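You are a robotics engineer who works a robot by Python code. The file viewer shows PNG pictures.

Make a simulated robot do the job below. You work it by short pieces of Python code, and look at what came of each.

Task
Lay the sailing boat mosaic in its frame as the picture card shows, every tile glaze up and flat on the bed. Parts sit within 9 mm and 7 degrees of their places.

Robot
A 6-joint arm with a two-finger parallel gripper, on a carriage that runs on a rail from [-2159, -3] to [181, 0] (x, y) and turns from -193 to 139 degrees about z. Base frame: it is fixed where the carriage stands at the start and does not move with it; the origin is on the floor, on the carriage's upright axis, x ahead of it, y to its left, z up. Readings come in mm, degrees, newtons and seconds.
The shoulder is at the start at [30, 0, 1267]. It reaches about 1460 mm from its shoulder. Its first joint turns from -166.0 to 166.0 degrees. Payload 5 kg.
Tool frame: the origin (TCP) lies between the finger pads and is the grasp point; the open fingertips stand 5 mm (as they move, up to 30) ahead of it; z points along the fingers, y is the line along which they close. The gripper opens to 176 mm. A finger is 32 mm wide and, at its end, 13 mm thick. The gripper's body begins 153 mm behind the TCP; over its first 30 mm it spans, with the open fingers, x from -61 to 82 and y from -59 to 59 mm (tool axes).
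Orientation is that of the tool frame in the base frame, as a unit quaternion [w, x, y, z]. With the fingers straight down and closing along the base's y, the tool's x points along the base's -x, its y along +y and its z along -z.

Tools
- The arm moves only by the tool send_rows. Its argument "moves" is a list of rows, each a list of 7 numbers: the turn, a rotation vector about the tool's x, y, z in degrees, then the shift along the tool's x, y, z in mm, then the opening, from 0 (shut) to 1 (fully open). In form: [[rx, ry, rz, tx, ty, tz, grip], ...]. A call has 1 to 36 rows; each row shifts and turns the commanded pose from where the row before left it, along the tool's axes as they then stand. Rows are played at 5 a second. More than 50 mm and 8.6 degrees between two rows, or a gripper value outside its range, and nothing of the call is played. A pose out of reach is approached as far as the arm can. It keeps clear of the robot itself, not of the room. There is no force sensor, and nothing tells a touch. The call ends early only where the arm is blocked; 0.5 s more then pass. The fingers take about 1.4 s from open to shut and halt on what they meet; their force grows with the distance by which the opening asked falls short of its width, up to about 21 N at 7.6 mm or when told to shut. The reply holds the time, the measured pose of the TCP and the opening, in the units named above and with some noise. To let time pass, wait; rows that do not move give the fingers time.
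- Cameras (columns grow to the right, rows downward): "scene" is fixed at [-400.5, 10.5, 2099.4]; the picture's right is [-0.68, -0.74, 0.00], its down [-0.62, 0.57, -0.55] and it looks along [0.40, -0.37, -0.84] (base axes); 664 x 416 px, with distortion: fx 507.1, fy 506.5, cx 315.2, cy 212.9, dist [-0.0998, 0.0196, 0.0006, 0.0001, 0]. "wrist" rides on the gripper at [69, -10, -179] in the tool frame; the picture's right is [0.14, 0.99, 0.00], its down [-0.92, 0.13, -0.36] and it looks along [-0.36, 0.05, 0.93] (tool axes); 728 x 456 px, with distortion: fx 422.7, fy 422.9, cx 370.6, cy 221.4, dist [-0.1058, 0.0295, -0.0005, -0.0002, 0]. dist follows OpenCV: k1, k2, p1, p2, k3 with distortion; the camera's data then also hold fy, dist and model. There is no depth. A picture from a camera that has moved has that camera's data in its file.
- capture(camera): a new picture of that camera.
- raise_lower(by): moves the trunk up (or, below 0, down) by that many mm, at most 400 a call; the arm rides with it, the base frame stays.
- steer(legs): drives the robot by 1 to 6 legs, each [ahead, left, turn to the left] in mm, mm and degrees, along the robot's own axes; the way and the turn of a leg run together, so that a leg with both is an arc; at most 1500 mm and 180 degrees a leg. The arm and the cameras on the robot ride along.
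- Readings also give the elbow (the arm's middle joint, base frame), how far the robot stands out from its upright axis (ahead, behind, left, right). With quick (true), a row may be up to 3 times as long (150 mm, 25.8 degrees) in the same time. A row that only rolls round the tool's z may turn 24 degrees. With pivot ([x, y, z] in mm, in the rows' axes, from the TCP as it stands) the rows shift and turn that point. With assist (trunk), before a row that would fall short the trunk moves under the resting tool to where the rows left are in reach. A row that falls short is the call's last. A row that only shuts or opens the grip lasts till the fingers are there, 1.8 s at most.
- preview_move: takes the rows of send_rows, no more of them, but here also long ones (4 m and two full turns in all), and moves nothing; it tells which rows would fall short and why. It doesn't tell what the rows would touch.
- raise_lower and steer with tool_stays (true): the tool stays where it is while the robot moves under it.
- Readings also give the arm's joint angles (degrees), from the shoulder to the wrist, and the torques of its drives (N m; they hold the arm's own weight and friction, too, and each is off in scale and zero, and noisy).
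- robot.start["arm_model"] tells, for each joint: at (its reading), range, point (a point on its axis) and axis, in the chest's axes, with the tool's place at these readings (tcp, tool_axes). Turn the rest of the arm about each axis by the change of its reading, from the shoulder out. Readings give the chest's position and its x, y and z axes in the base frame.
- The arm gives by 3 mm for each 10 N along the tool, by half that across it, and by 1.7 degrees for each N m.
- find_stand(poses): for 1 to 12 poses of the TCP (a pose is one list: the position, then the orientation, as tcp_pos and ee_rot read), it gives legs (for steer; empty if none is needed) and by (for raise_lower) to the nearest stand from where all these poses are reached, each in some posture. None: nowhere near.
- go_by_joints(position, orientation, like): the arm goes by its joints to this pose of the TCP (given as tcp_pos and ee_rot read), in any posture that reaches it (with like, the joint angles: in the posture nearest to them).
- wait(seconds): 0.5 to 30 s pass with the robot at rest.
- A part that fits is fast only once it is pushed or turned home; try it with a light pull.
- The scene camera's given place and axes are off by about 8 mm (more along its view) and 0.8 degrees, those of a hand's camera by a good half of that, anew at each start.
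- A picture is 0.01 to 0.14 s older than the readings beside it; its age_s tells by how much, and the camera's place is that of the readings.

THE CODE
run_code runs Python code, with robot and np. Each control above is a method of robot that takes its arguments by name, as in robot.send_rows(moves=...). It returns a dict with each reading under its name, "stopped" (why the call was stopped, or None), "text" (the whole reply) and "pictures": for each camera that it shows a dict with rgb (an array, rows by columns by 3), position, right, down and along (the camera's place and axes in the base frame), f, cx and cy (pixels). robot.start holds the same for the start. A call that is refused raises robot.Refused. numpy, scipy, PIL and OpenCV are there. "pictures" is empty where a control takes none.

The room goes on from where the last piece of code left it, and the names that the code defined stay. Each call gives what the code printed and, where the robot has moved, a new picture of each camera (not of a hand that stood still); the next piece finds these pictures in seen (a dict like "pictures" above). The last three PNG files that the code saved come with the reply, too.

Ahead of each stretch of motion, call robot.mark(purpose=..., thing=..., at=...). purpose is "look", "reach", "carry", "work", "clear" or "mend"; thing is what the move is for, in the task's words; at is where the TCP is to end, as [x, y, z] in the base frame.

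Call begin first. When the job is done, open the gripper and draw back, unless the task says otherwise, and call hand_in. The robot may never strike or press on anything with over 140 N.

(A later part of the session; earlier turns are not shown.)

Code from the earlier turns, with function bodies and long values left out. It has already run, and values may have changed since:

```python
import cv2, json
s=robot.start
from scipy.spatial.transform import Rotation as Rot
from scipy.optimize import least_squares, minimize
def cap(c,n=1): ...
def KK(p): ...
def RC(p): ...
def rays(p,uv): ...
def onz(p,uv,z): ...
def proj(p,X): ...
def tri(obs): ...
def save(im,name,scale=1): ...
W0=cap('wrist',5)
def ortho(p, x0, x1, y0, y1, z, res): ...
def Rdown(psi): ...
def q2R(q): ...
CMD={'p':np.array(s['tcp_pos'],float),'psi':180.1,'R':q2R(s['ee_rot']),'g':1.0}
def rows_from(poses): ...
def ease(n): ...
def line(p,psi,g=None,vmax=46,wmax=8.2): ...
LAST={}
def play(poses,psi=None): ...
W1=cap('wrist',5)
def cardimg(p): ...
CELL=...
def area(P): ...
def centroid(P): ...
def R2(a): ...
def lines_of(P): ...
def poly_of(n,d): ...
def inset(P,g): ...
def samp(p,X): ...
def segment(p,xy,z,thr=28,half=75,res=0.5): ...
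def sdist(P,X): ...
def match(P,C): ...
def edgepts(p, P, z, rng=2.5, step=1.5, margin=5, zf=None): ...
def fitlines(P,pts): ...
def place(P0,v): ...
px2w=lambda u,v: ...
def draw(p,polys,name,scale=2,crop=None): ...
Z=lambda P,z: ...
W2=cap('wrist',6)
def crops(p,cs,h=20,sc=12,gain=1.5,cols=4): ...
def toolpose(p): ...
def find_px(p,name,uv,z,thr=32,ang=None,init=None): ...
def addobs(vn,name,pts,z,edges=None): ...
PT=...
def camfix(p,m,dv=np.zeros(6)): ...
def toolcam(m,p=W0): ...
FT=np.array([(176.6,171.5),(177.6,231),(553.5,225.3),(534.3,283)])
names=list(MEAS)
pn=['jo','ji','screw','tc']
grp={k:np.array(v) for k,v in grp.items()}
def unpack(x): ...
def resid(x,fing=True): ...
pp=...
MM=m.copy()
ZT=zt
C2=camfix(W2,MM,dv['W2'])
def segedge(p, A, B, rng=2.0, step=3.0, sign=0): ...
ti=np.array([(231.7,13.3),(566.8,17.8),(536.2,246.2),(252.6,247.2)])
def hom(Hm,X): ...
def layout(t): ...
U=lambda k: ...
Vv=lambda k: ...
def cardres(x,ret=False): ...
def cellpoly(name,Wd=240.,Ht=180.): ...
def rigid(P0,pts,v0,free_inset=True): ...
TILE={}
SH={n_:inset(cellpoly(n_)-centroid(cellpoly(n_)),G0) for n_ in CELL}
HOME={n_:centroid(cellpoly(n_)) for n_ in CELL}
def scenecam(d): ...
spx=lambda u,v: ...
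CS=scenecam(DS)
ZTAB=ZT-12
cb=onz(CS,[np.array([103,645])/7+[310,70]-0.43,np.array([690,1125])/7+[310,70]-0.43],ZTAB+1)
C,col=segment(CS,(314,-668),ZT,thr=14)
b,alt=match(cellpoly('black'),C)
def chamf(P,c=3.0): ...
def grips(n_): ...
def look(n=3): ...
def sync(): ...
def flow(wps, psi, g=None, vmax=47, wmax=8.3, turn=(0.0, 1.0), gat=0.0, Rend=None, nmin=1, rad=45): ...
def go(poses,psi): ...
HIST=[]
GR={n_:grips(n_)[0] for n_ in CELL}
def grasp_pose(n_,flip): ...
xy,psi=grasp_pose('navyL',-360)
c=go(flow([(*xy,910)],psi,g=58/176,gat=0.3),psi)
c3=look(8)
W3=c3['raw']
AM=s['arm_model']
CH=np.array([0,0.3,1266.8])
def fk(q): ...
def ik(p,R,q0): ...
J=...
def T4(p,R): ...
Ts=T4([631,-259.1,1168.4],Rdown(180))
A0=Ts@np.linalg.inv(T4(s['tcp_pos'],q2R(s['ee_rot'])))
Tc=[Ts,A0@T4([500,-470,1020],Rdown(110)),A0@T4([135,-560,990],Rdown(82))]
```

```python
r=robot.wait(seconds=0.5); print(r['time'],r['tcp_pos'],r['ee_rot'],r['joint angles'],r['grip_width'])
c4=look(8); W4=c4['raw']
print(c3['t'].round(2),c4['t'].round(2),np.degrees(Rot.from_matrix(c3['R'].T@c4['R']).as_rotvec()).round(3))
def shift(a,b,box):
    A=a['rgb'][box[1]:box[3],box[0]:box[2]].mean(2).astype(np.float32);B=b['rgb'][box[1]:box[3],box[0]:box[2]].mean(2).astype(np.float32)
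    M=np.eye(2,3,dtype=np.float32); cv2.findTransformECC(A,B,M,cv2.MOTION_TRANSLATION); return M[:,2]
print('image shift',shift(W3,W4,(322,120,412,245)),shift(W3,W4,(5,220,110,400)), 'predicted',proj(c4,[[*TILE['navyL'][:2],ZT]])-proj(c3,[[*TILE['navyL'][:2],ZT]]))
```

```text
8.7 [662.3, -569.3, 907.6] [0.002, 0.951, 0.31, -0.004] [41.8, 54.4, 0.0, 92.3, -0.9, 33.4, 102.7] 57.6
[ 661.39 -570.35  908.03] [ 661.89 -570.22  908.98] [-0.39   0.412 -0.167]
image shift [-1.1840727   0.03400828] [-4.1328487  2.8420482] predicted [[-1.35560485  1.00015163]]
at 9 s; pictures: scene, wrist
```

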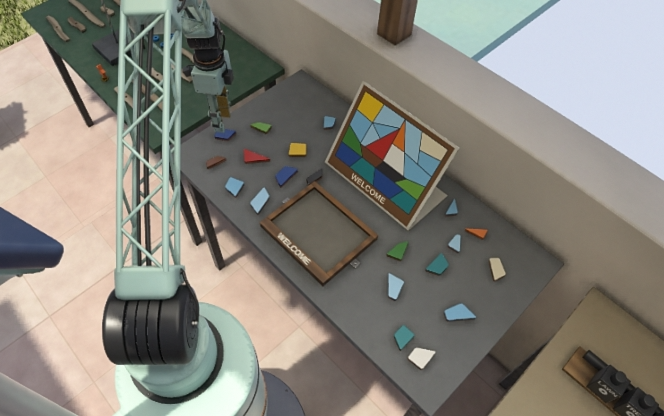

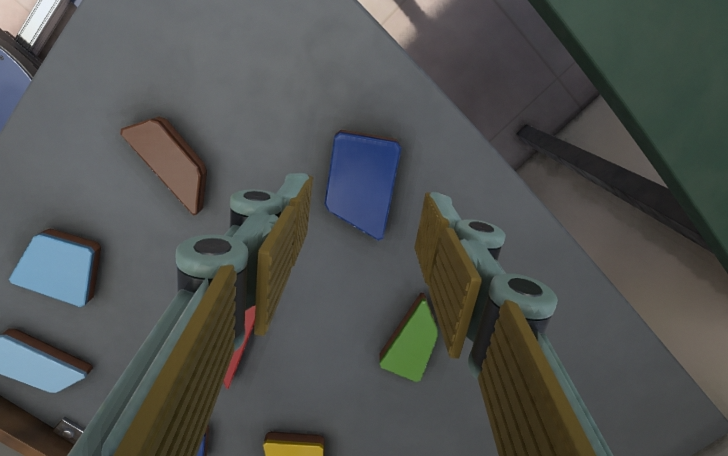

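```python
r=robot.wait(seconds=0.5); print(r['time'],r['tcp_pos'],r['ee_rot'],r['joint angles'],r['grip_width'])
c5=look(8); W5=c5['raw']
print(c4['t'].round(2),c5['t'].round(2),np.degrees(Rot.from_matrix(c4['R'].T@c5['R']).as_rotvec()).round(3),c5['R'][:,2],c5['psi'])
print('image shift',shift(W4,W5,(322,120,412,245)),shift(W4,W5,(5,220,110,400)), 'predicted',proj(c5,[[*TILE['navyL'][:2],ZT]])-proj(c4,[[*TILE['navyL'][:2],ZT]]))
print(Tc[3].round(4))
```

```text
9.2 [662.2, -569.4, 907.7] [0.002, 0.951, 0.31, -0.004] [41.8, 54.4, 0.0, 92.3, -0.8, 33.3, 102.7] 57.6
[ 661.89 -570.22  908.98] [ 661.76 -570.33  909.07] [-0.012  0.015 -0.016] [-0.00458905 -0.00478264 -0.99997803] 36.26537114495045
image shift [-0.02659658 -0.17965694] [-0.25864086 -0.16484235] predicted [[-0.01644007 -0.2690359 ]]
[[   0.8064    0.5914   -0.0053  662.5775]
 [   0.5914   -0.8064   -0.007  -564.8817]
 [  -0.0084    0.0025   -1.      907.2037]
 [   0.        0.        0.        1.    ]]
at 9 s; pictures: scene, wrist
```

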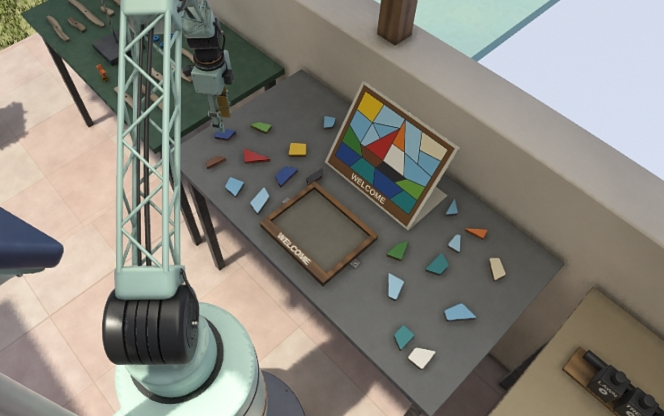

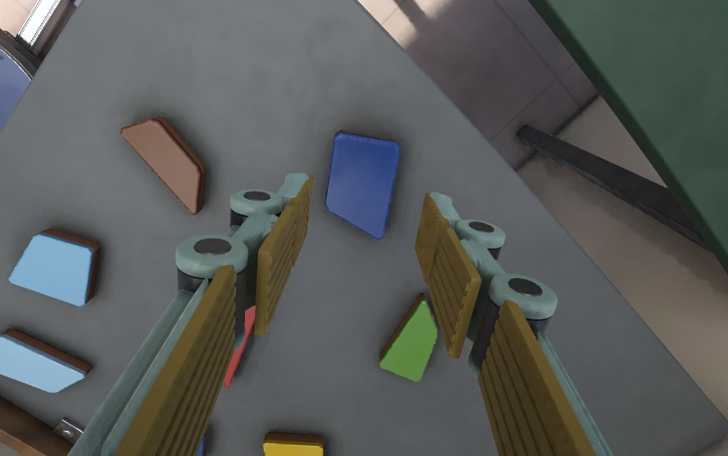

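```python
def fitpose(c,n_,v,z,rngs=(3.5,2,1.5),zf=None,keep=None):
    v=np.array([*v[:3],0.])
    for rg in rngs:
        P=place(inset(SH[n_],np.clip(v[3],-0.7,0.7)),v); pts=edgepts(c,P,z,rng=rg,zf=zf)
        if keep is not None: pts=[q for q in pts if keep(q)]
        if len(pts)<12: return None
        ci=np.median([q[3] for q in pts],0); ch=lambda a:a/np.linalg.norm(a)
        pts=[q for q in pts if np.linalg.norm(ch(q[3])-ch(ci))<0.13 and 0.55<q[3].sum()/ci.sum()<1.7]
        if len(pts)<12: return None
        v,e,rms=rigid(SH[n_],pts,v)
    return v,pts,e,rms
BOBS={}   # (view, tile, epoch) -> array(edge,u,v)
BV={'W0':(W0,0.03,0.01),'W1':(W1,1.0,0.25),'W2':(W2,1.0,0.25),'W5':(W5,0.05,0.01)}
for (vn,n_),A in grp.items(): BOBS[(vn,n_)]=A
def addtile(vn,c,n_,v=None,key=None):
    f=fitpose(c,n_,TILE[n_] if v is None else v,ZT)
    if f is None: print(n_,'not seen'); return
    v,pts,e,rms=f; BOBS[(vn,key or n_)]=np.array([(q[0],*proj(c,[[*q[1],ZT]])[0]) for q in pts]); print(vn,n_,v.round(2),len(pts),e,round(rms,2)); return v
ov=[]
for n_ in ('navyL','brown','greenL','blueL','paletall'):
    v=addtile('W5',c5,n_,TILE[n_]+[-2,-1,0]); ov.append(Z(place(inset(SH[n_],v[3]),v),ZT))
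draw(c5,ov,'a.png',3,(0,100,470,420))
BT={n_:(n_,TILE[n_].copy()) for n_ in names}
FT2=np.array([(313.2,175.0),(307.0,231.0),(425.2,192.3),(414.0,247.5)])
def ba(verbose=True):
    vs=list(BV); ts=list(BT); ks=list(BOBS)
    def un(x):
        k=11; dv={v:x[k+6*i:k+6*i+6] for i,v in enumerate(vs)}; k+=6*len(vs)
        tp={t:x[k+3*i:k+3*i+3] for i,t in enumerate(ts)}; k+=3*len(ts)
        ins=dict(zip(ks,x[k:k+len(ks)])); k+=len(ks)
        return x[:6],x[6],x[7],x[8:11],dv,tp,ins,{n_:x[k+3*i:k+3*i+3] for i,n_ in enumerate(pn)}
    nrm={}
    for k_ in ks: nrm[k_]=rays(dict(W0,right=[1,0,0],down=[0,1,0],along=[0,0,1]),BOBS[k_][:,1:])
    LN={n_:lines_of(SH[n_]) for n_ in SH}
    def f(x):
        m,zt,sc,ex,dv,tp,ins,pp=un(x); cams={v:camfix(BV[v][0],m,dv[v]) for v in vs}; out=[]
        for k_ in ks:
            vn,t=k_; c=cams[vn]; D=nrm[k_]@RC(c).T; o=c['position']; X=o[:2]+D[:,:2]*((zt-o[2])/D[:,2])[:,None]
            n,d=LN[BT[t][0]]; I=BOBS[k_][:,0].astype(int); v=tp[t]
            out.append(((((X-v[:2])@R2(v[2]))*n[I]).sum(1)-d[I]*sc+ins[k_])*300/(o[2]-zt)/0.2/np.sqrt(len(I)/8)); out.append([ins[k_]/0.5])
        for vn,n_,uv in PT: out.append((proj(cams[vn],pp[n_])[0]-uv)/0.6)
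        out+=[m[:3]/3,m[3:]/0.3,[(sc-1)/0.02]]
        for v in vs: out+=[dv[v][:3]/BV[v][1],dv[v][3:]/BV[v][2]]
        for ft,hw,z in ((FT,88,ex[0]),(FT2,29,ex[2])):
            F=np.array([(ex[1],-hw,z),(-ex[1],-hw,z),(ex[1],hw,z),(-ex[1],hw,z)]); out.append((proj(toolcam(m),F)-ft).ravel()/1.0)
        out.append([(ex[0]-5)/1.5,(ex[1]-16)/1])
        return np.concatenate(out)
    x0=np.r_[MM,ZT,1,5,15.5,27,np.zeros(6*len(vs)),np.concatenate([BT[t][1][:3] for t in ts]),np.zeros(len(ks)),np.concatenate([pp[n_] for n_ in pn])]
    o=least_squares(f,x0,loss='soft_l1'); sd=np.sqrt(np.diag(np.linalg.inv(o.jac.T@o.jac))); res=un(o.x)
    print('cost',round(o.cost,1),'mount',o.x[:6].round(2),'zt,scale,tip176,halfw,tip58',o.x[6:11].round(3),'\nsd',sd[:11].round(3))
    if verbose: print({k:v.round(2).tolist() for k,v in res[4].items()}); print({k:round(v,2) for k,v in res[6].items()}); print(onz(toolcam(res[0]),FT,res[3][0]).round(1),onz(toolcam(res[0]),FT2,res[3][2]).round(1))
    return res
res=ba()
```

```text
W5 navyL [ 661.02 -568.41  394.6     0.09] 108 [-0.02, -0.04, -0.15, -0.01] 0.36
W5 brown [ 584.34 -469.71  260.92    0.08] 86 [0.22, -0.15, 0.02, -0.22] 0.25
W5 greenL [ 595.89 -684.36  376.25   -0.49] 101 [-0.03, 0.11, -0.1, 0.32] 0.3
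W5 blueL [ 458.01 -454.69   27.18   -0.59] 113 [0.02, 0.02, 0.01, 0.0] 0.13
W5 paletall [ 403.12 -521.2   170.55   18.22] 23 [None, 0.01, None, None] 0.39
cost 183.4 mount [ 4.7   0.03  0.75 -0.36  0.49 -0.5 ] zt,scale,tip176,halfw,tip58 [830.994   1.005   4.693  15.714  30.58 ] 
sd [0.561 0.417 1.48  0.046 0.108 0.1   1.667 0.005 1.394 0.27  1.884]
{'W0': [0.0, -0.0, 0.0, -0.0, -0.0, -0.0], 'W1': [-3.49, -0.66, 1.83, 0.26, -0.83, 0.01], 'W2': [-0.29, -0.23, -0.21, -0.13, 0.04, 0.45], 'W5': [0.0, 0.01, -0.01, -0.0, -0.0, 0.0]}
{('W1', 'yellow'): np.float64(-0.2), ('W1', 'greenL'): np.float64(-0.34), ('W1', 'navyL'): np.float64(0.31), ('W1', 'red'): np.float64(0.1), ('W1', 'brown'): np.float64(0.29), ('W1', 'blueL'): np.float64(-0.18), ('W1', 'paletall'): np.float64(-0.27), ('W1', 'navyM'): np.float64(0.5), ('W1', 'bluesm'): np.float64(-0.2), ('W0', 'navyL'): np.float64(0.57), ('W0', 'greenL'): np.float64(-0.23), ('W2', 'paletall'): np.float64(-0.07), ('W2', 'navyM'): np.float64(0.47), ('W5', 'navyL'): np.float64(0.37), ('W5', 'brown'): np.float64(0.25), ('W5', 'greenL'): np.float64(-0.22), ('W5', 'blueL'): np.float64(-0.27), ('W5', 'paletall'): np.float64(-15.36)}
[[ 16.2 -88.6   4.7]
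 [-13.  -88.5   4.7]
 [ 15.6  88.1   4.7]
 [-15.8  87.8   4.7]] [[ 16.1 -29.3  30.6]
 [-15.  -29.5  30.6]
 [ 15.3  28.9  30.6]
 [-16.3  28.8  30.6]]
at 9 s; pictures: a.png
```

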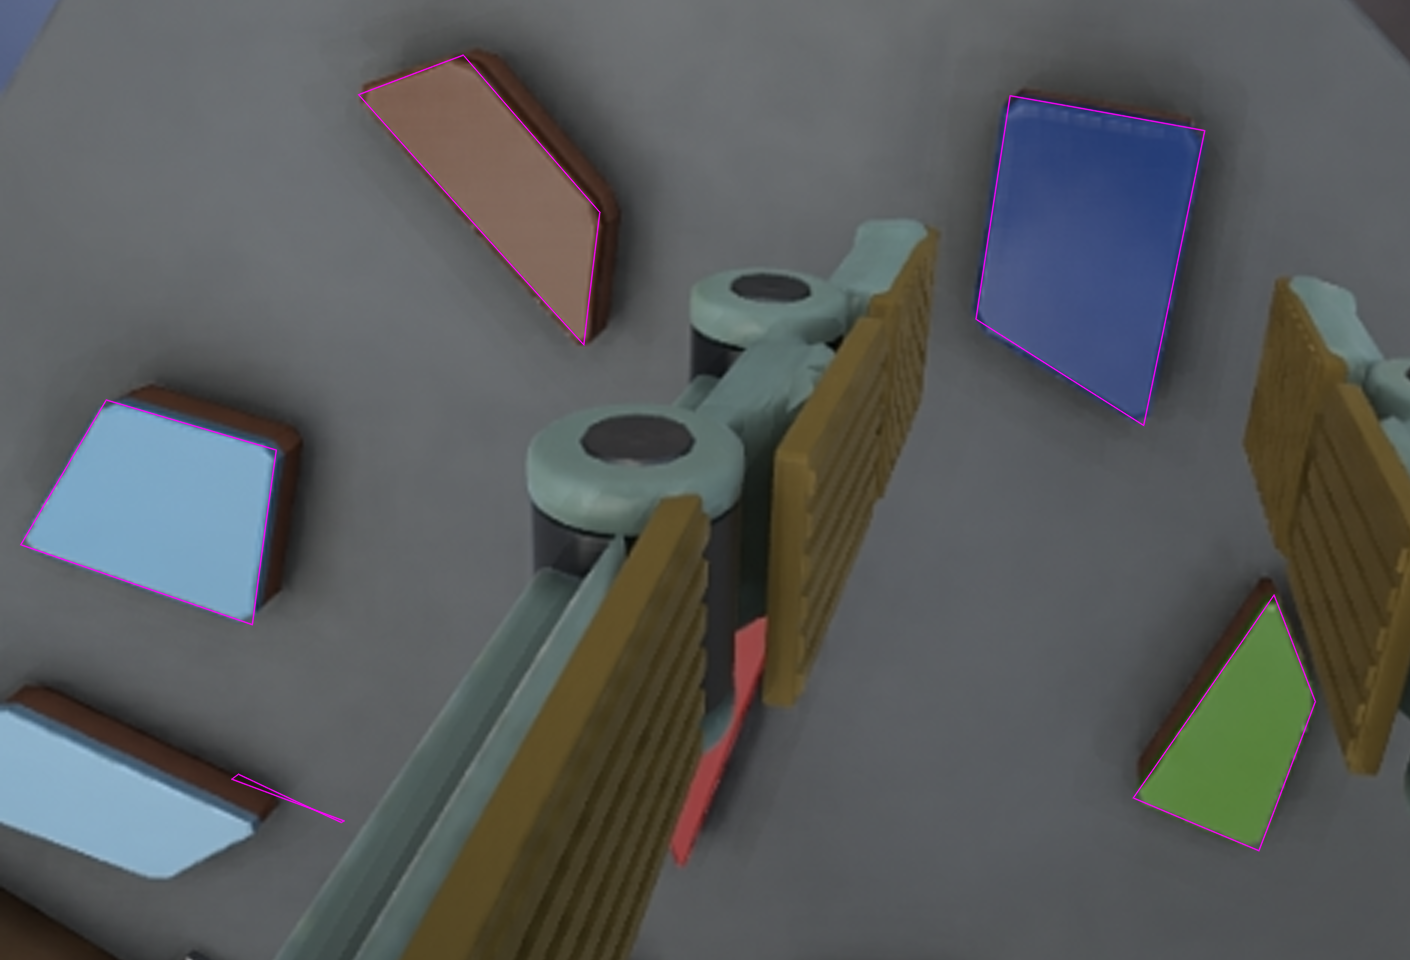

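```python
def rigid(P0,pts,v0,free_inset=True):
    I=np.array([q[0] for q in pts]); X=np.array([q[1] for q in pts]); n,d=lines_of(P0); v0=np.array(v0[:3],float)
    f=lambda v:np.r_[(((X-v[:2])@R2(v[2]))*n[I]).sum(1)-d[I]+v[3],0.5*v[3],0.03*(v[:3]-v0)]
    o=least_squares(f,[*v0,0.0],loss='soft_l1',f_scale=0.3); e=o.fun[:len(I)]
    return o.x,[round(float(np.median(e[I==i])),2) if (I==i).any() else None for i in range(len(P0))],np.sqrt(np.mean(e**2))
v=addtile('W5',c5,'paletall',TILE['paletall']+[-7,0,0])
res=ba()
```

```text
W5 paletall [ 357.71 -479.83  170.77   -0.71] 91 [-0.04, -0.0, None, -0.02] 0.26
cost 154.1 mount [ 4.63 -0.19  0.65 -0.38  0.51 -0.53] zt,scale,tip176,halfw,tip58 [831.109   1.005   4.71   15.713  30.597] 
sd [0.523 0.401 1.482 0.045 0.096 0.095 1.68  0.005 1.388 0.27  1.896]
{'W0': [0.0, -0.0, 0.0, -0.0, -0.0, -0.0], 'W1': [-3.13, -0.72, 2.14, 0.27, -0.73, 0.01], 'W2': [-0.5, -0.38, -0.16, -0.19, 0.03, 0.45], 'W5': [0.0, 0.01, -0.01, -0.0, -0.0, 0.0]}
{('W1', 'yellow'): np.float64(-0.21), ('W1', 'greenL'): np.float64(-0.33), ('W1', 'navyL'): np.float64(0.32), ('W1', 'red'): np.float64(0.09), ('W1', 'brown'): np.float64(0.29), ('W1', 'blueL'): np.float64(-0.21), ('W1', 'paletall'): np.float64(-0.3), ('W1', 'navyM'): np.float64(0.48), ('W1', 'bluesm'): np.float64(-0.19), ('W0', 'navyL'): np.float64(0.58), ('W0', 'greenL'): np.float64(-0.22), ('W2', 'paletall'): np.float64(-0.08), ('W2', 'navyM'): np.float64(0.44), ('W5', 'navyL'): np.float64(0.38), ('W5', 'brown'): np.float64(0.25), ('W5', 'greenL'): np.float64(-0.22), ('W5', 'blueL'): np.float64(-0.25), ('W5', 'paletall'): np.float64(-0.39)}
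[[ 16.2 -88.7   4.7]
 [-13.1 -88.6   4.7]
 [ 15.6  88.    4.7]
 [-15.8  87.7   4.7]] [[ 16.1 -29.4  30.6]
 [-15.  -29.6  30.6]
 [ 15.3  28.8  30.6]
 [-16.3  28.7  30.6]]
at 9 s; pictures: none, as the robot has not moved
```

```python
def adopt(res):
    global MM,ZT,pp,TIP
    MM=res[0].copy(); ZT=float(res[1]); pp=res[7]; TIP=float(res[3][2])
    for t,v in res[5].items():
        BT[t]=(BT[t][0],v.copy())
        if t in TILE and t not in DONE: TILE[t]=v.copy()
DONE=[]
adopt(res)
def hold(poses,n=2): return poses+[poses[-1]]*n
def soft(p,psi,g=None,n=None,Rend=None):
    # short straight move that slows smoothly to its end
    p=np.array(p,float); g=CMD['g'] if g is None else g; L=np.linalg.norm(p-CMD['p'])
    n=n or int(np.clip(np.ceil(L/14)+1,2,8)); u=np.arange(1,n+1)/n; e=u*u*(3-2*u)
    R1=Rdown(psi) if Rend is None else Rend; rv=Rot.from_matrix(CMD['R'].T@R1).as_rotvec()
    k=np.clip(e*1.6,0,1) if (L>15 and abs(p[2]-CMD['p'][2])>0.9*L) else e
    return [(CMD['p']+(p-CMD['p'])*np.array([b,b,a]),CMD['R']@Rot.from_rotvec(rv*b).as_matrix(),g) for a,b in zip(e,k)]
c=sync()
xy,psi=grasp_pose('navyL',-360); print(TILE['navyL'],xy,psi)
c=go(hold(soft((*xy,ZT+TIP-5.5),psi),1),psi)
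c6=look(6)
v=fitpose(c6,'navyL',TILE['navyL'],ZT); print(v[0],v[2:],len(v[1]))
draw(c6,[Z(place(SH[k],TILE[k]),ZT) for k in ('navyL','brown','greenL')],'a.png',4,(200,110,520,400))
```

```text
[ 661.65862099 -567.09368581  394.96928915] [ 661.01670723 -566.17589132] 34.96928914910944
t 10.8 cmd [ 661.  -566.2  856.2] meas [661.5, -562.1, 853.6] rot err [ 0.11  0.03 -0.2 ] w 57.6 j [41.7, 58.0, 0.0, 92.5, 0.1, 29.7, 103.0]
   cam tool [ 661.43 -564.23  853.55] err [ 0.41  1.95 -2.66] rot [ 0.05  0.12 -0.15]
[ 663.16625255 -568.08850204  394.72789523    0.48268689] ([0.01, -0.06, -0.04, -0.02], np.float64(0.24292691334365804)) 106
at 11 s; pictures: scene, wrist, a.png
```

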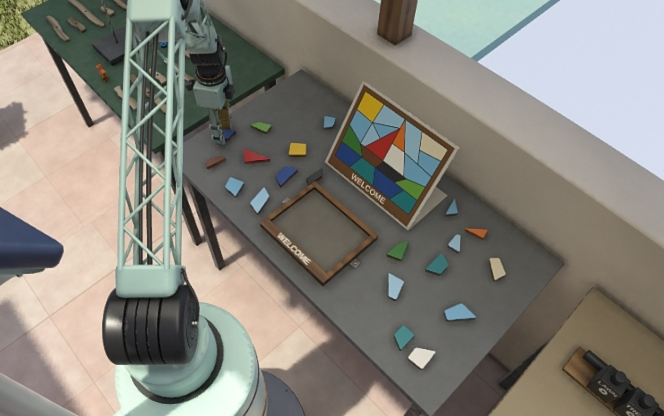

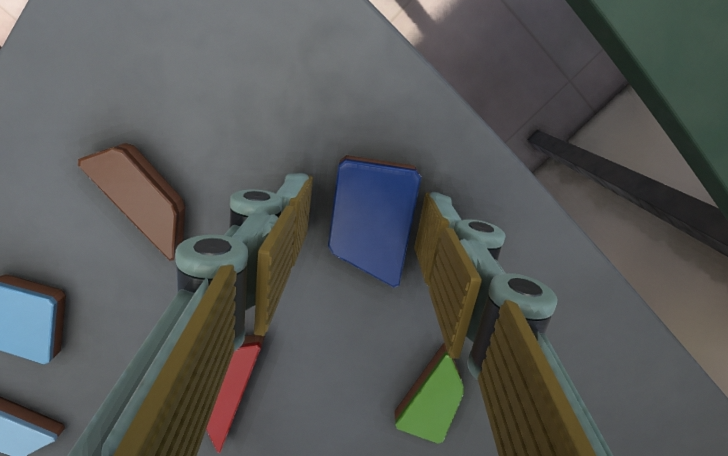

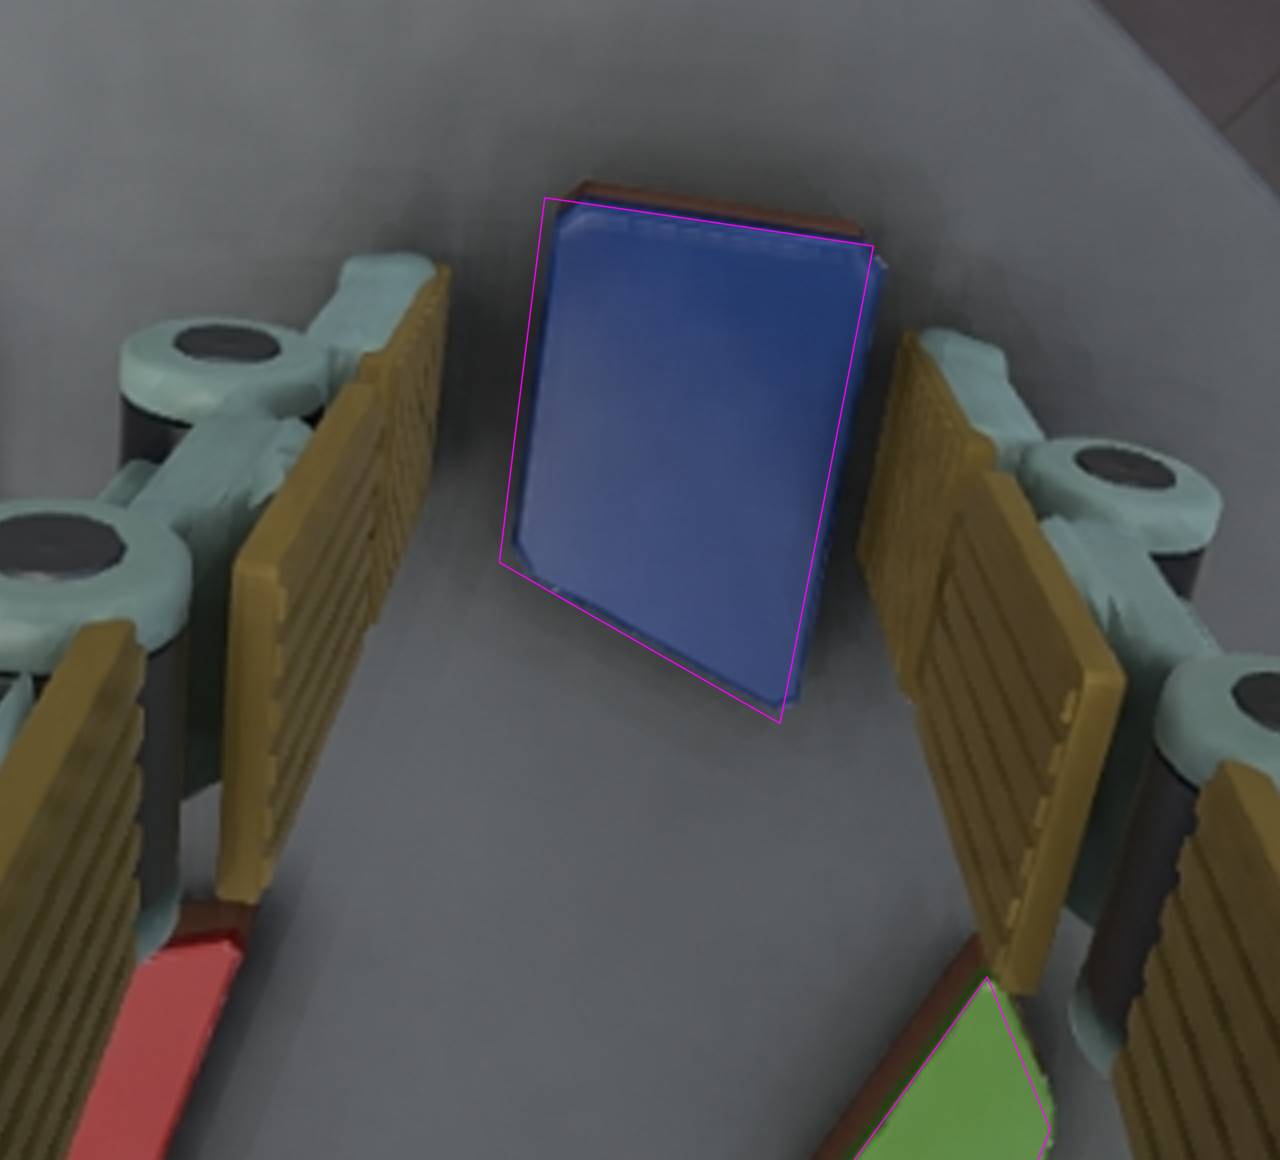

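```python
def pnp(c,tiles,z=None,prior=(1.5,0.2),extra=None):
    # correct the tool pose of picture c from known tiles: returns corrected camera and the correction
    z=ZT if z is None else z; obs=[]
    for n_,v in tiles.items():
        f=fitpose(c,n_,v,z)
        if f is None: continue
        obs.append((n_,v,np.array([q[0] for q in f[1]]),proj(c,Z(np.array([q[1] for q in f[1]]),z))))
    def f(x):
        cc=camfix(c['raw'],MM,x[:6]); out=[x[:3]/prior[0],x[3:6]/prior[1],x[6:]/0.4]
        for k,(n_,v,I,px) in enumerate(obs):
            n,d=lines_of(SH[n_]); X=onz(cc,px,z)[:,:2]
            out.append(((((X-v[:2])@R2(v[2]))*n[I]).sum(1)-d[I]+x[6+k])/0.2/np.sqrt(len(I)/8))
        return np.concatenate(out)
    o=least_squares(f,np.zeros(6+len(obs)),loss='soft_l1'); return o.x,[q[0] for q in obs],o.cost
T5={k:TILE[k] for k in ('navyL','brown','greenL','blueL')}
print(pnp(c5,T5)); print(pnp(c6,T5)); print(c6['age_s'])
r=robot.wait(seconds=0.5); print(r['time'],r['tcp_pos'],r['ee_rot'],r['joint angles'],r['grip_width'])
c7=look(6); print(c6['t'].round(2),c7['t'].round(2),np.degrees(Rot.from_matrix(c6['R'].T@c7['R']).as_rotvec()).round(3),c7['R'][:,2],c7['psi'])
print(pnp(c7,T5))
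```

```text
(array([-0.01694296,  0.20765602,  0.037628  , -0.05460435, -0.01527711,  0.03678788,  0.22772574,  0.17944599, -0.31822038, -0.33492095]), ['navyL', 'brown', 'greenL', 'blueL'], np.float64(29.17979462272649))
(array([-0.90242352,  1.48450588,  1.93324215,  0.04745153,  0.03387948,  0.12196652,  0.24443389,  0.16521484, -0.3237128 , -0.37449143]), ['navyL', 'brown', 'greenL', 'blueL'], np.float64(24.375375140882504))
0.12
11.3 [661.6, -562.0, 853.6] [-0.001, 0.953, 0.302, 0.0] [41.7, 58.0, 0.0, 92.5, 0.1, 29.7, 103.0] 57.6
[ 661.43 -564.23  853.55] [ 661.45 -564.19  853.56] [-0.017 -0.004 -0.007] [ 0.00132801  0.00162839 -0.99999779] 35.12266374794976
(array([-0.29207403,  1.21393706,  1.67041444,  0.02924365,  0.04466076,  0.1349862 ,  0.25136476,  0.21423258, -0.31233636, -0.39128061]), ['navyL', 'brown', 'greenL', 'blueL'], np.float64(24.352830952315436))
at 11 s; pictures: scene, wrist
```

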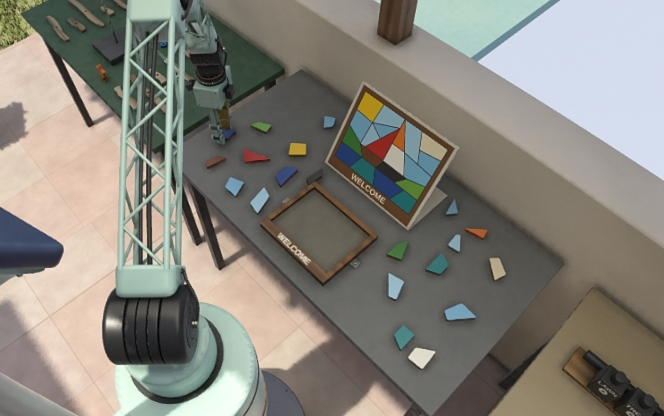

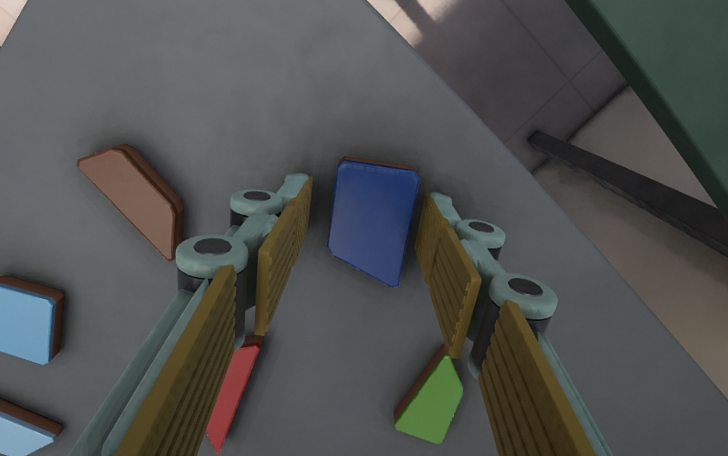

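```python
def setpose(c,dv):
    cc=camfix(c['raw'],MM,dv); t,R=toolpose(c['raw']); R=Rot.from_rotvec(np.radians(dv[3:6])).as_matrix()@R
    cc.update(raw=c['raw'],t=t+dv[:3],R=R,psi=CMD['psi']+(np.degrees(np.arctan2(R[1,0],R[0,0]))-CMD['psi']+180)%360-180); return cc
def believe(c): CMD['p']=c['t'].copy(); CMD['R']=c['R'].copy(); CMD['psi']=c['psi']
x,_,_=pnp(c7,T5); c7v=setpose(c7,x[:6]); believe(c7v); print(c7v['t'],c7v['psi'])
ps=soft((*xy,ZT+TIP-5.2),psi,n=2); ps+=[(ps[-1][0],ps[-1][1],0.0)]
c=go(hold(ps,1),psi)
c8=look(6); x,_,_=pnp(c8,{k:TILE[k] for k in ('brown','greenL','blueL','red')}); c8v=setpose(c8,x[:6]); print(x.round(2),c8v['t'].round(2),(c8v['t']-CMD['p']).round(2),c8v['psi'])
v=fitpose(c8v,'navyL',TILE['navyL'],ZT); print(v[0],v[2:],len(v[1]))
draw(c8v,[Z(place(SH['navyL'],v[0]),ZT)],'a.png',6,(260,130,470,320))
```

```text
[ 661.16241918 -562.97140309  855.22553941] 35.25755804847307
t 13.1 cmd [ 661.  -566.2  856.5] meas [660.4, -564.5, 854.7] rot err [-0.15 -0.29  0.17] w 40.9 j [41.7, 57.9, 0.0, 92.4, -0.6, 29.6, 104.2]
   cam tool [ 660.98 -565.91  856.33] err [-0.04  0.27 -0.18] rot [-0.07 -0.26  0.2 ]
[ 0.36 -2.14  1.71  1.02 -0.6  -0.51  0.07  0.21 -0.24  1.85] [ 661.34 -568.05  858.04] [ 0.32 -1.87  1.54] 34.26319926211471
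[ 661.66216164 -568.4468247   394.67521318    0.28579827] ([-0.16, 0.09, -0.11, 0.04], np.float64(0.3543323967271093)) 97
at 13 s; pictures: scene, wrist, a.png
```

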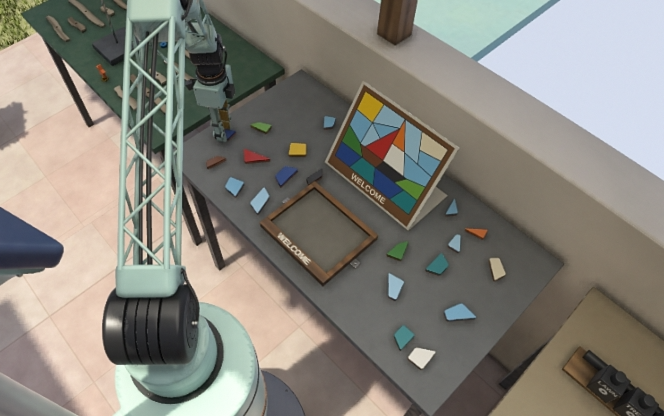

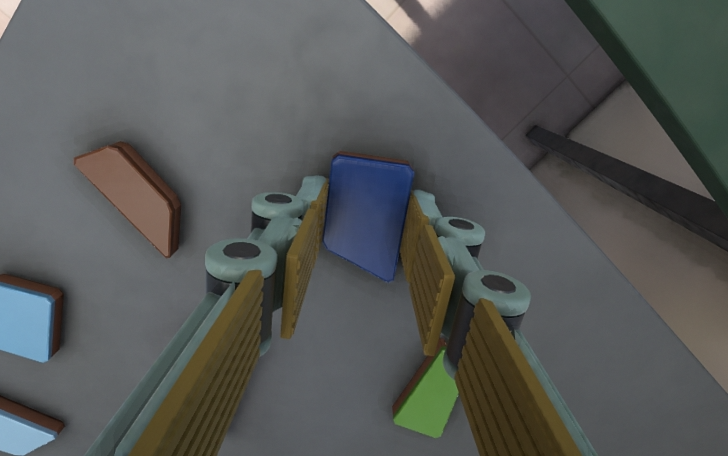

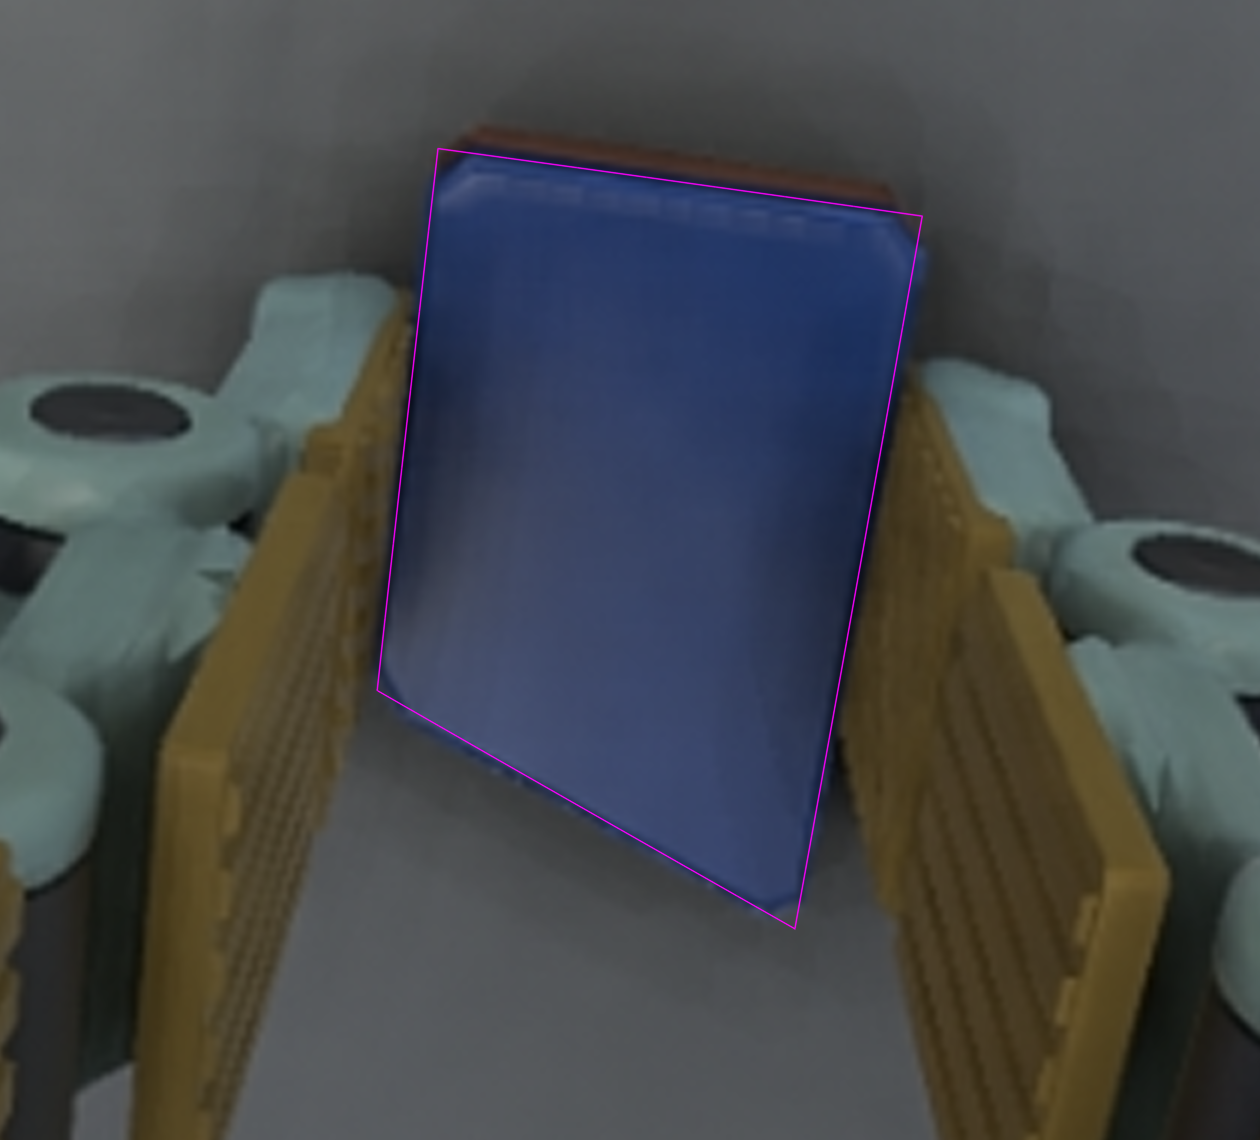

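```python
ML58=np.array([(313,175),(290,173),(275,190),(240,190),(229,200),(229,232),(195,235),(176,250),(176,290),(72,456),(197,456),(240,345),(265,336),(307,231)],float)
MR58=np.array([(425,192),(445,193),(462,220),(490,220),(505,235),(503,272),(540,277),(557,298),(548,335),(612,456),(497,456),(470,360),(450,357),(414,247)],float)
ML41=np.array([(329,178),(305,176),(295,193),(262,192),(250,202),(250,238),(225,238),(205,255),(205,295),(87,456),(210,456),(270,352),(292,338),(322,234)],float)
MR41=np.array([(410,190),(433,191),(442,216),(470,216),(485,232),(480,270),(510,272),(530,295),(523,335),(592,456),(478,456),(447,365),(425,355),(399,245)],float)
def fmask(w,dil=7):
    k=(w-41)/17.; m_=np.zeros((456,728),np.uint8)
    for a,b in((ML41,ML58),(MR41,MR58)): cv2.fillPoly(m_,[np.int32(a+(b-a)*k)],1)
    return cv2.dilate(m_,np.ones((dil,dil)))>0 if dil else m_>0
def visible(c,X,mask):
    uv=proj(c,X); dep=(np.array(X).reshape(-1,3)-c['position'])@c['along']
    ok=(uv[:,0]>3)&(uv[:,0]<724)&(uv[:,1]>3)&(uv[:,1]<452)&(dep>50)
    cc=(np.array(X).reshape(-1,3)-c['position'])@RC(c); ok&=np.hypot(cc[:,0],cc[:,1])<1.25*cc[:,2]
    ii=np.clip(np.round(uv).astype(int),0,[727,455]); return ok&~mask[ii[:,1],ii[:,0]]
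def tileobs(c,n_,v,z,mask,rngs=(3.5,2,1.5),minpts=20):
    f=fitpose(c,n_,v,z,rngs=rngs,keep=lambda q:visible(c,[[*q[1],z]],mask)[0])
    if f is None or len(f[1])<minpts or f[3]>0.6: return None
    return f
def pnp(c,tiles,mask,prior=(1.5,0.2)):
    obs=[]
    for n_,v in tiles.items():
        if not visible(c,Z(place(SH[n_],v),ZT),np.zeros((456,728),bool)).any(): continue
        f=tileobs(c,n_,v,ZT,mask)
        if f is None or np.linalg.norm(f[0][:2]-v[:2])>5: continue
        obs.append((n_,v,np.array([q[0] for q in f[1]]),proj(c,Z(np.array([q[1] for q in f[1]]),ZT))))
    def f(x):
        cc=camfix(c['raw'],MM,x[:6]); out=[x[:3]/prior[0],x[3:6]/prior[1],x[6:]/0.4]
        for k,(n_,v,I,px) in enumerate(obs):
            n,d=lines_of(SH[n_]); X=onz(cc,px,ZT)[:,:2]
            out.append(((((X-v[:2])@R2(v[2]))*n[I]).sum(1)-d[I]+x[6+k])/0.2/np.sqrt(len(I)/8))
        return np.concatenate(out)
    o=least_squares(f,np.zeros(6+len(obs)),loss='soft_l1'); return o.x,[q[0] for q in obs],o.cost
T4_={k:TILE[k] for k in ('brown','greenL','blueL','paletall')}
for nm,c,w in(('5',c5,58),('7',c7,58),('8',c8,41)):
    x,l,co=pnp(c,T4_,fmask(w)); cv=setpose(c,x[:6]); print(nm,x.round(2),l,round(co,1),cv['t'].round(2),cv['R'][:,2].round(4),round(cv['psi'],2))
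    f=fitpose(cv,'navyL',TILE['navyL'],ZT); print('    navyL',f[0].round(2))
c8v=cv
im=c8['rgb'].copy(); im[fmask(41)]*=0.6; save(im*1.3,'a.png',2)
```

```text
5 [ 0.07  0.23  0.08 -0.05 -0.01  0.04  0.18 -0.3  -0.34 -0.5 ] ['brown', 'greenL', 'blueL', 'paletall'] 21.9 [ 661.83 -570.11  909.15] [-0.0045 -0.0057 -1.    ] 36.3
    navyL [ 661.83 -567.01  394.61    0.25]
7 [-0.2   1.    1.84  0.14  0.    0.07  0.2  -0.28 -0.35] ['brown', 'greenL', 'blueL'] 14.9 [ 661.26 -563.19  855.39] [ 0.0013  0.0041 -1.    ] 35.2
    navyL [ 661.87 -567.27  394.64    0.26]
8 [ 0.29  0.17  0.44 -0.01 -0.01 -0.    0.25 -0.17 -0.39 -0.7 ] ['brown', 'greenL', 'blueL', 'paletall'] 18.0 [ 661.26 -565.74  856.77] [-0.0028 -0.0037 -1.    ] 34.77
    navyL [ 661.63 -566.33  394.98    0.33]
at 13 s; pictures: a.png
```

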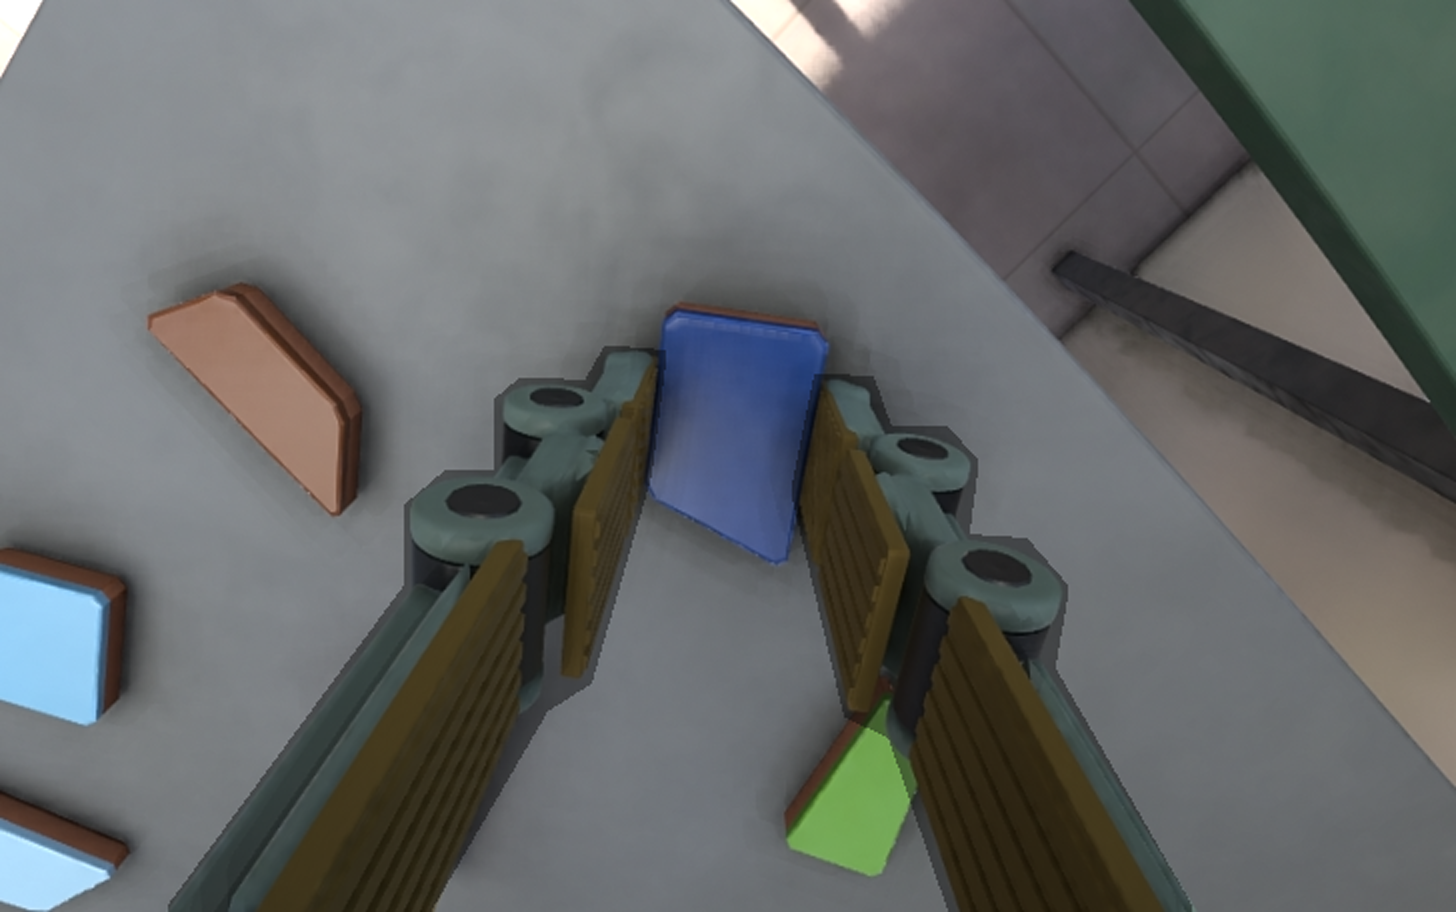

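```python
C2=camfix(W2,MM,res[4]['W2']); q=onz(C2,ti,842)[:,:2]; print(q.round(1),pp)
FR=dict(c=q.mean(0),a=np.degrees(np.arctan2(*(q[1]+q[2]-q[0]-q[3])[::-1])),W=(np.linalg.norm(q[1]-q[0])+np.linalg.norm(q[2]-q[3]))/2,H=(np.linalg.norm(q[3]-q[0])+np.linalg.norm(q[2]-q[1]))/2,zr=842.,zb=830.,rw=15.3,rn=30.); print(FR)
def f2w(v): return np.r_[R2(FR['a'])@np.array(v[:2])+FR['c'],v[2]+FR['a']]
def w2f(v): return np.r_[R2(-FR['a'])@(np.array(v[:2])-FR['c']),(v[2]-FR['a']+180)%360-180]
def Ttile(v,z):
    T=np.eye(4); T[:2,:2]=R2(v[2]); T[:3,3]=[v[0],v[1],z]; return T
HAND={'n':'navyL','T':np.linalg.inv(T4(c8v['t'],c8v['R']))@Ttile(f[0],ZT)}; print(HAND['T'].round(3))
def tool_for(v,ztop,near):
    # upright tool pose that puts the held tile's centre at v with its top at ztop
    T=HAND['T']; a=np.degrees(np.arctan2(T[1,0],T[0,0]))   # tile angle = psi - a
    psi=v[2]+a; psi=near+(psi-near+180)%360-180
    return np.r_[v[:2],ztop]-Rdown(psi)@T[:3,3],psi
believe(c8v)
tgt=f2w([*HOME['navyL']+[-3,-3],0]); p,psi=tool_for(tgt,FR['zr']+12+12,0); print(p,psi)
robot.mark(purpose='carry',thing='dark blue corner tile',at=[float(p[0]),float(p[1]),873.])
ps=flow([CMD['p']+[0,0,60],(p[0],p[1],p[2]+25),p],psi,turn=(0.08,0.85))
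c=go(hold(ps,2),psi); c9=look(8); c9['w']=c['w']
save(c9['rgb']*1.2,'a.png',2)
```

```text
[[  36.7 -452.4]
 [ 278.1 -450.2]
 [ 280.4 -630.9]
 [  38.4 -633.7]] {'jo': array([ 293.36041427, -449.92749092,  842.12179564]), 'ji': array([ 278.5263999 , -450.29219597,  841.26918078]), 'screw': array([ 307.029041  , -540.01888697,  824.14841327]), 'tc': array([ 732.74966585, -368.49167363,  818.94489615])}
{'c': array([ 158.39714163, -541.81352968]), 'a': np.float64(0.5894943628402449), 'W': np.float64(241.7427706773862), 'H': np.float64(181.0314796736451), 'zr': 842.0, 'zb': 830.0, 'rw': 15.3, 'rn': 30.0}
[[ 1.    -0.004 -0.004  0.077]
 [-0.004 -1.     0.001  0.657]
 [-0.004 -0.001 -1.    25.664]
 [ 0.     0.     0.     1.   ]]
[ 244.61351847 -475.35570726  891.66393799] 0.37494058339237313
t 16.5 cmd [ 244.6 -475.4  891.7] meas [244.9, -473.7, 889.9] rot err [-0.23 -0.12 -0.08] w 0.0 j [65.5, 45.1, 0.0, 137.1, 1.9, -2.3, 112.2]
   cam tool [ 244.22 -474.43  889.94] err [-0.39  0.93 -1.72] rot [-0.1  -0.02 -0.07]
at 17 s; pictures: scene, wrist, a.png
```

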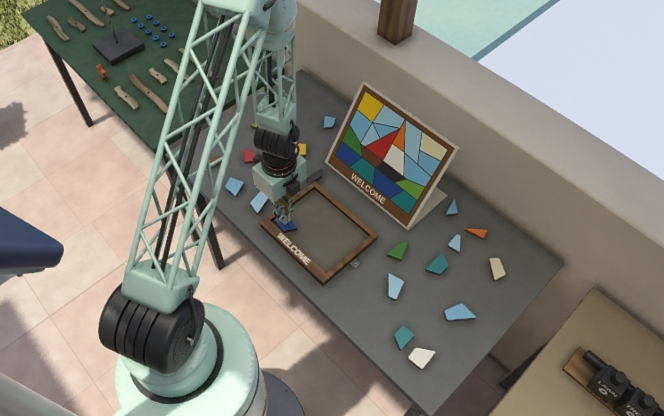

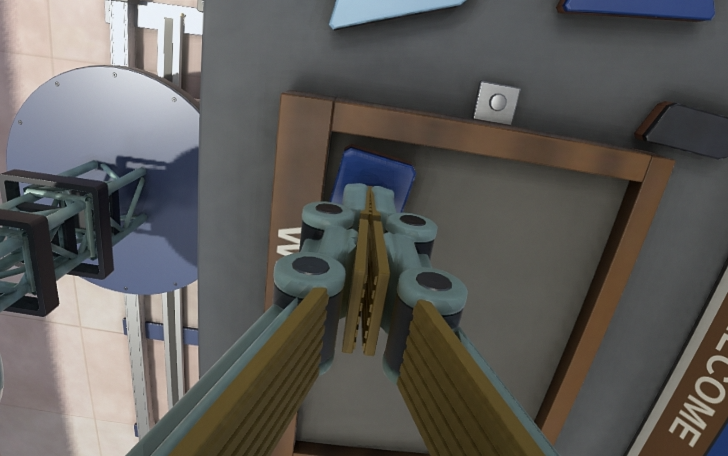

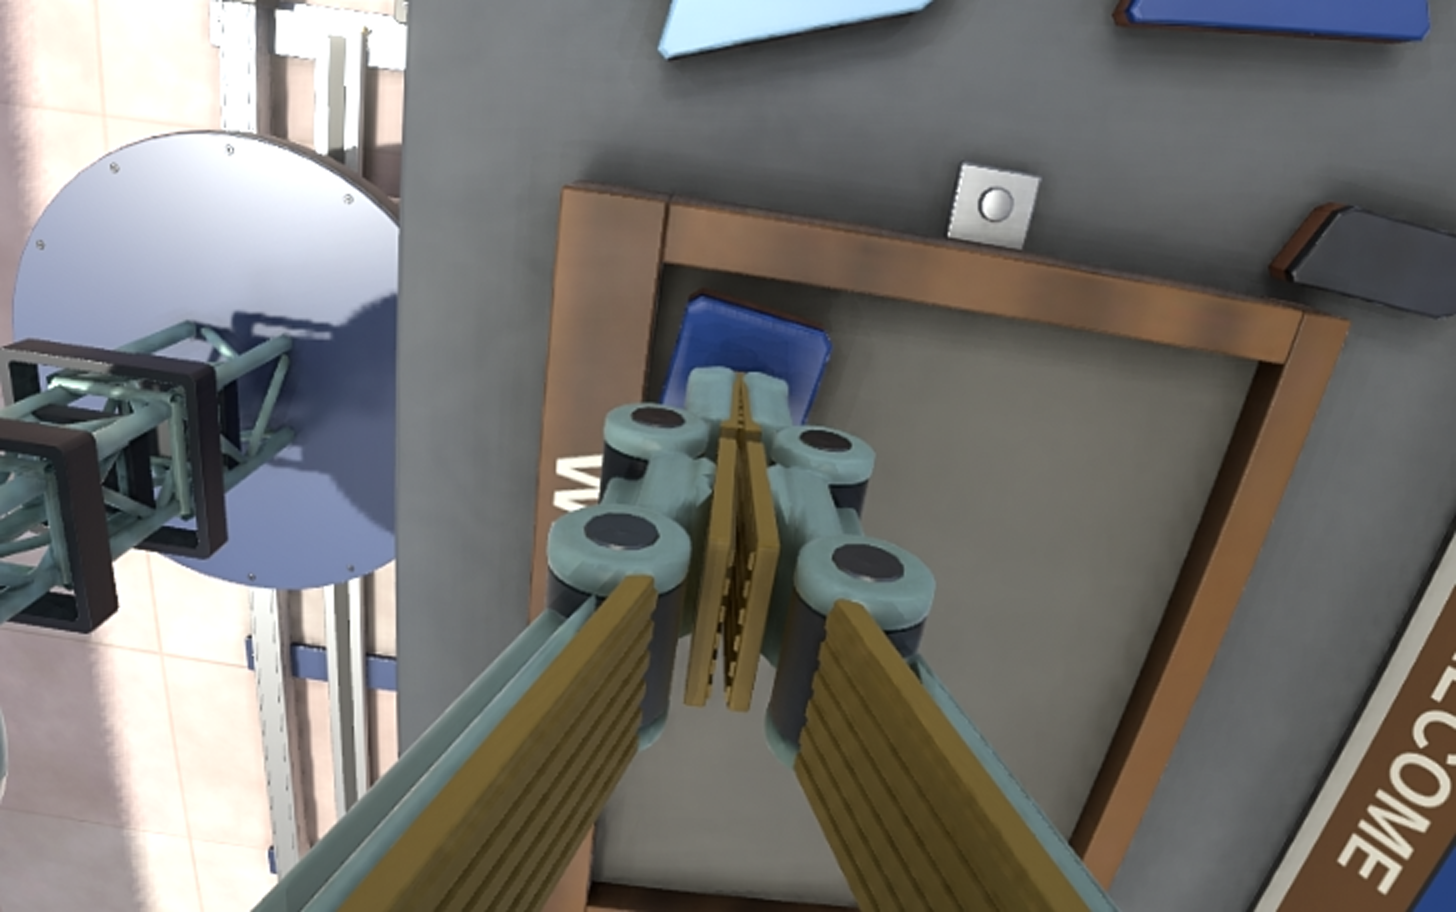

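```python
print(LAST['text'])
for dz in (0,-120,-180,-220):
    out=[]
    for p_ in [(60,-470,870),(245,-475,870),(160,-610,870),(-233,-476,856),(460,-870,856),(600,-683,856),(-290,-830,900)]:
        q0=[np.degrees(np.arctan2(-p_[1],p_[0]-30)),40,0,120,0,20,0]
        q=ik(np.array(p_)-[0,0,dz],Rdown(180-q0[0]),q0); out.append((round(q[1]),round(q[3]),round(q[5])))
    print(dz,out)
save(np.hstack([crops(c7['raw'],[(366,212)],h=70,sc=5,cols=1,gain=1.5),crops(c8['raw'],[(366,212)],h=70,sc=5,cols=1,gain=1.5)]),'a.png')
save(crops(c9['raw'],[(370,190)],h=70,sc=8,cols=1,gain=1.6),'b.png')
Sx=cap('scene',4); save(crops(Sx,[(290,220)],h=40,sc=12,cols=1,gain=1.3),'c.png')
```

```text
time: 16.5
tcp_pos: [244.9, -473.7, 889.9]
ee_rot: [0.002, 1.0, 0.004, -0.001]
grip_width: 0.0
joint angles: [65.5, 45.1, 0.0, 137.1, 1.9, -2.3, 112.2]
joint torques: [0.14, -54.13, -0.76, -10.42, 0.25, 0.63, 0.68]
elbow: [232.8, -447.2, 1692.4]
joints allow a turn about the tool's z of: [70.0, -310.0]
trunk travel left (down, up): [-234.0, 116.0]
robot x, y, heading: [-1.6, 0.7, -0.1]
stands out: [411.0, 2389.0, 279.0, 559.0]
chest position: [-0.1, 0.3, 1266.9]
chest axes: [[1.0, 0.0, 0.0], [0.0, 1.0, -0.0001], [0.0, 0.0001, 1.0]]
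0 [(47, 143, -10), (47, 137, -4), (49, 124, 8), (49, 134, -2), (66, 70, 44), (60, 85, 35), (57, 86, 37)]
-120 [(33, 143, 4), (34, 137, 9), (38, 124, 19), (36, 134, 10), (58, 71, 51), (52, 86, 42), (50, 85, 45)]
-180 [(26, 141, 13), (28, 135, 17), (32, 123, 25), (30, 133, 17), (55, 70, 55), (49, 85, 46), (46, 84, 50)]
-220 [(21, 140, 18), (24, 134, 22), (29, 122, 29), (26, 132, 22), (53, 69, 58), (47, 84, 49), (44, 82, 53)]
at 17 s; pictures: a.png, b.png, c.png
```

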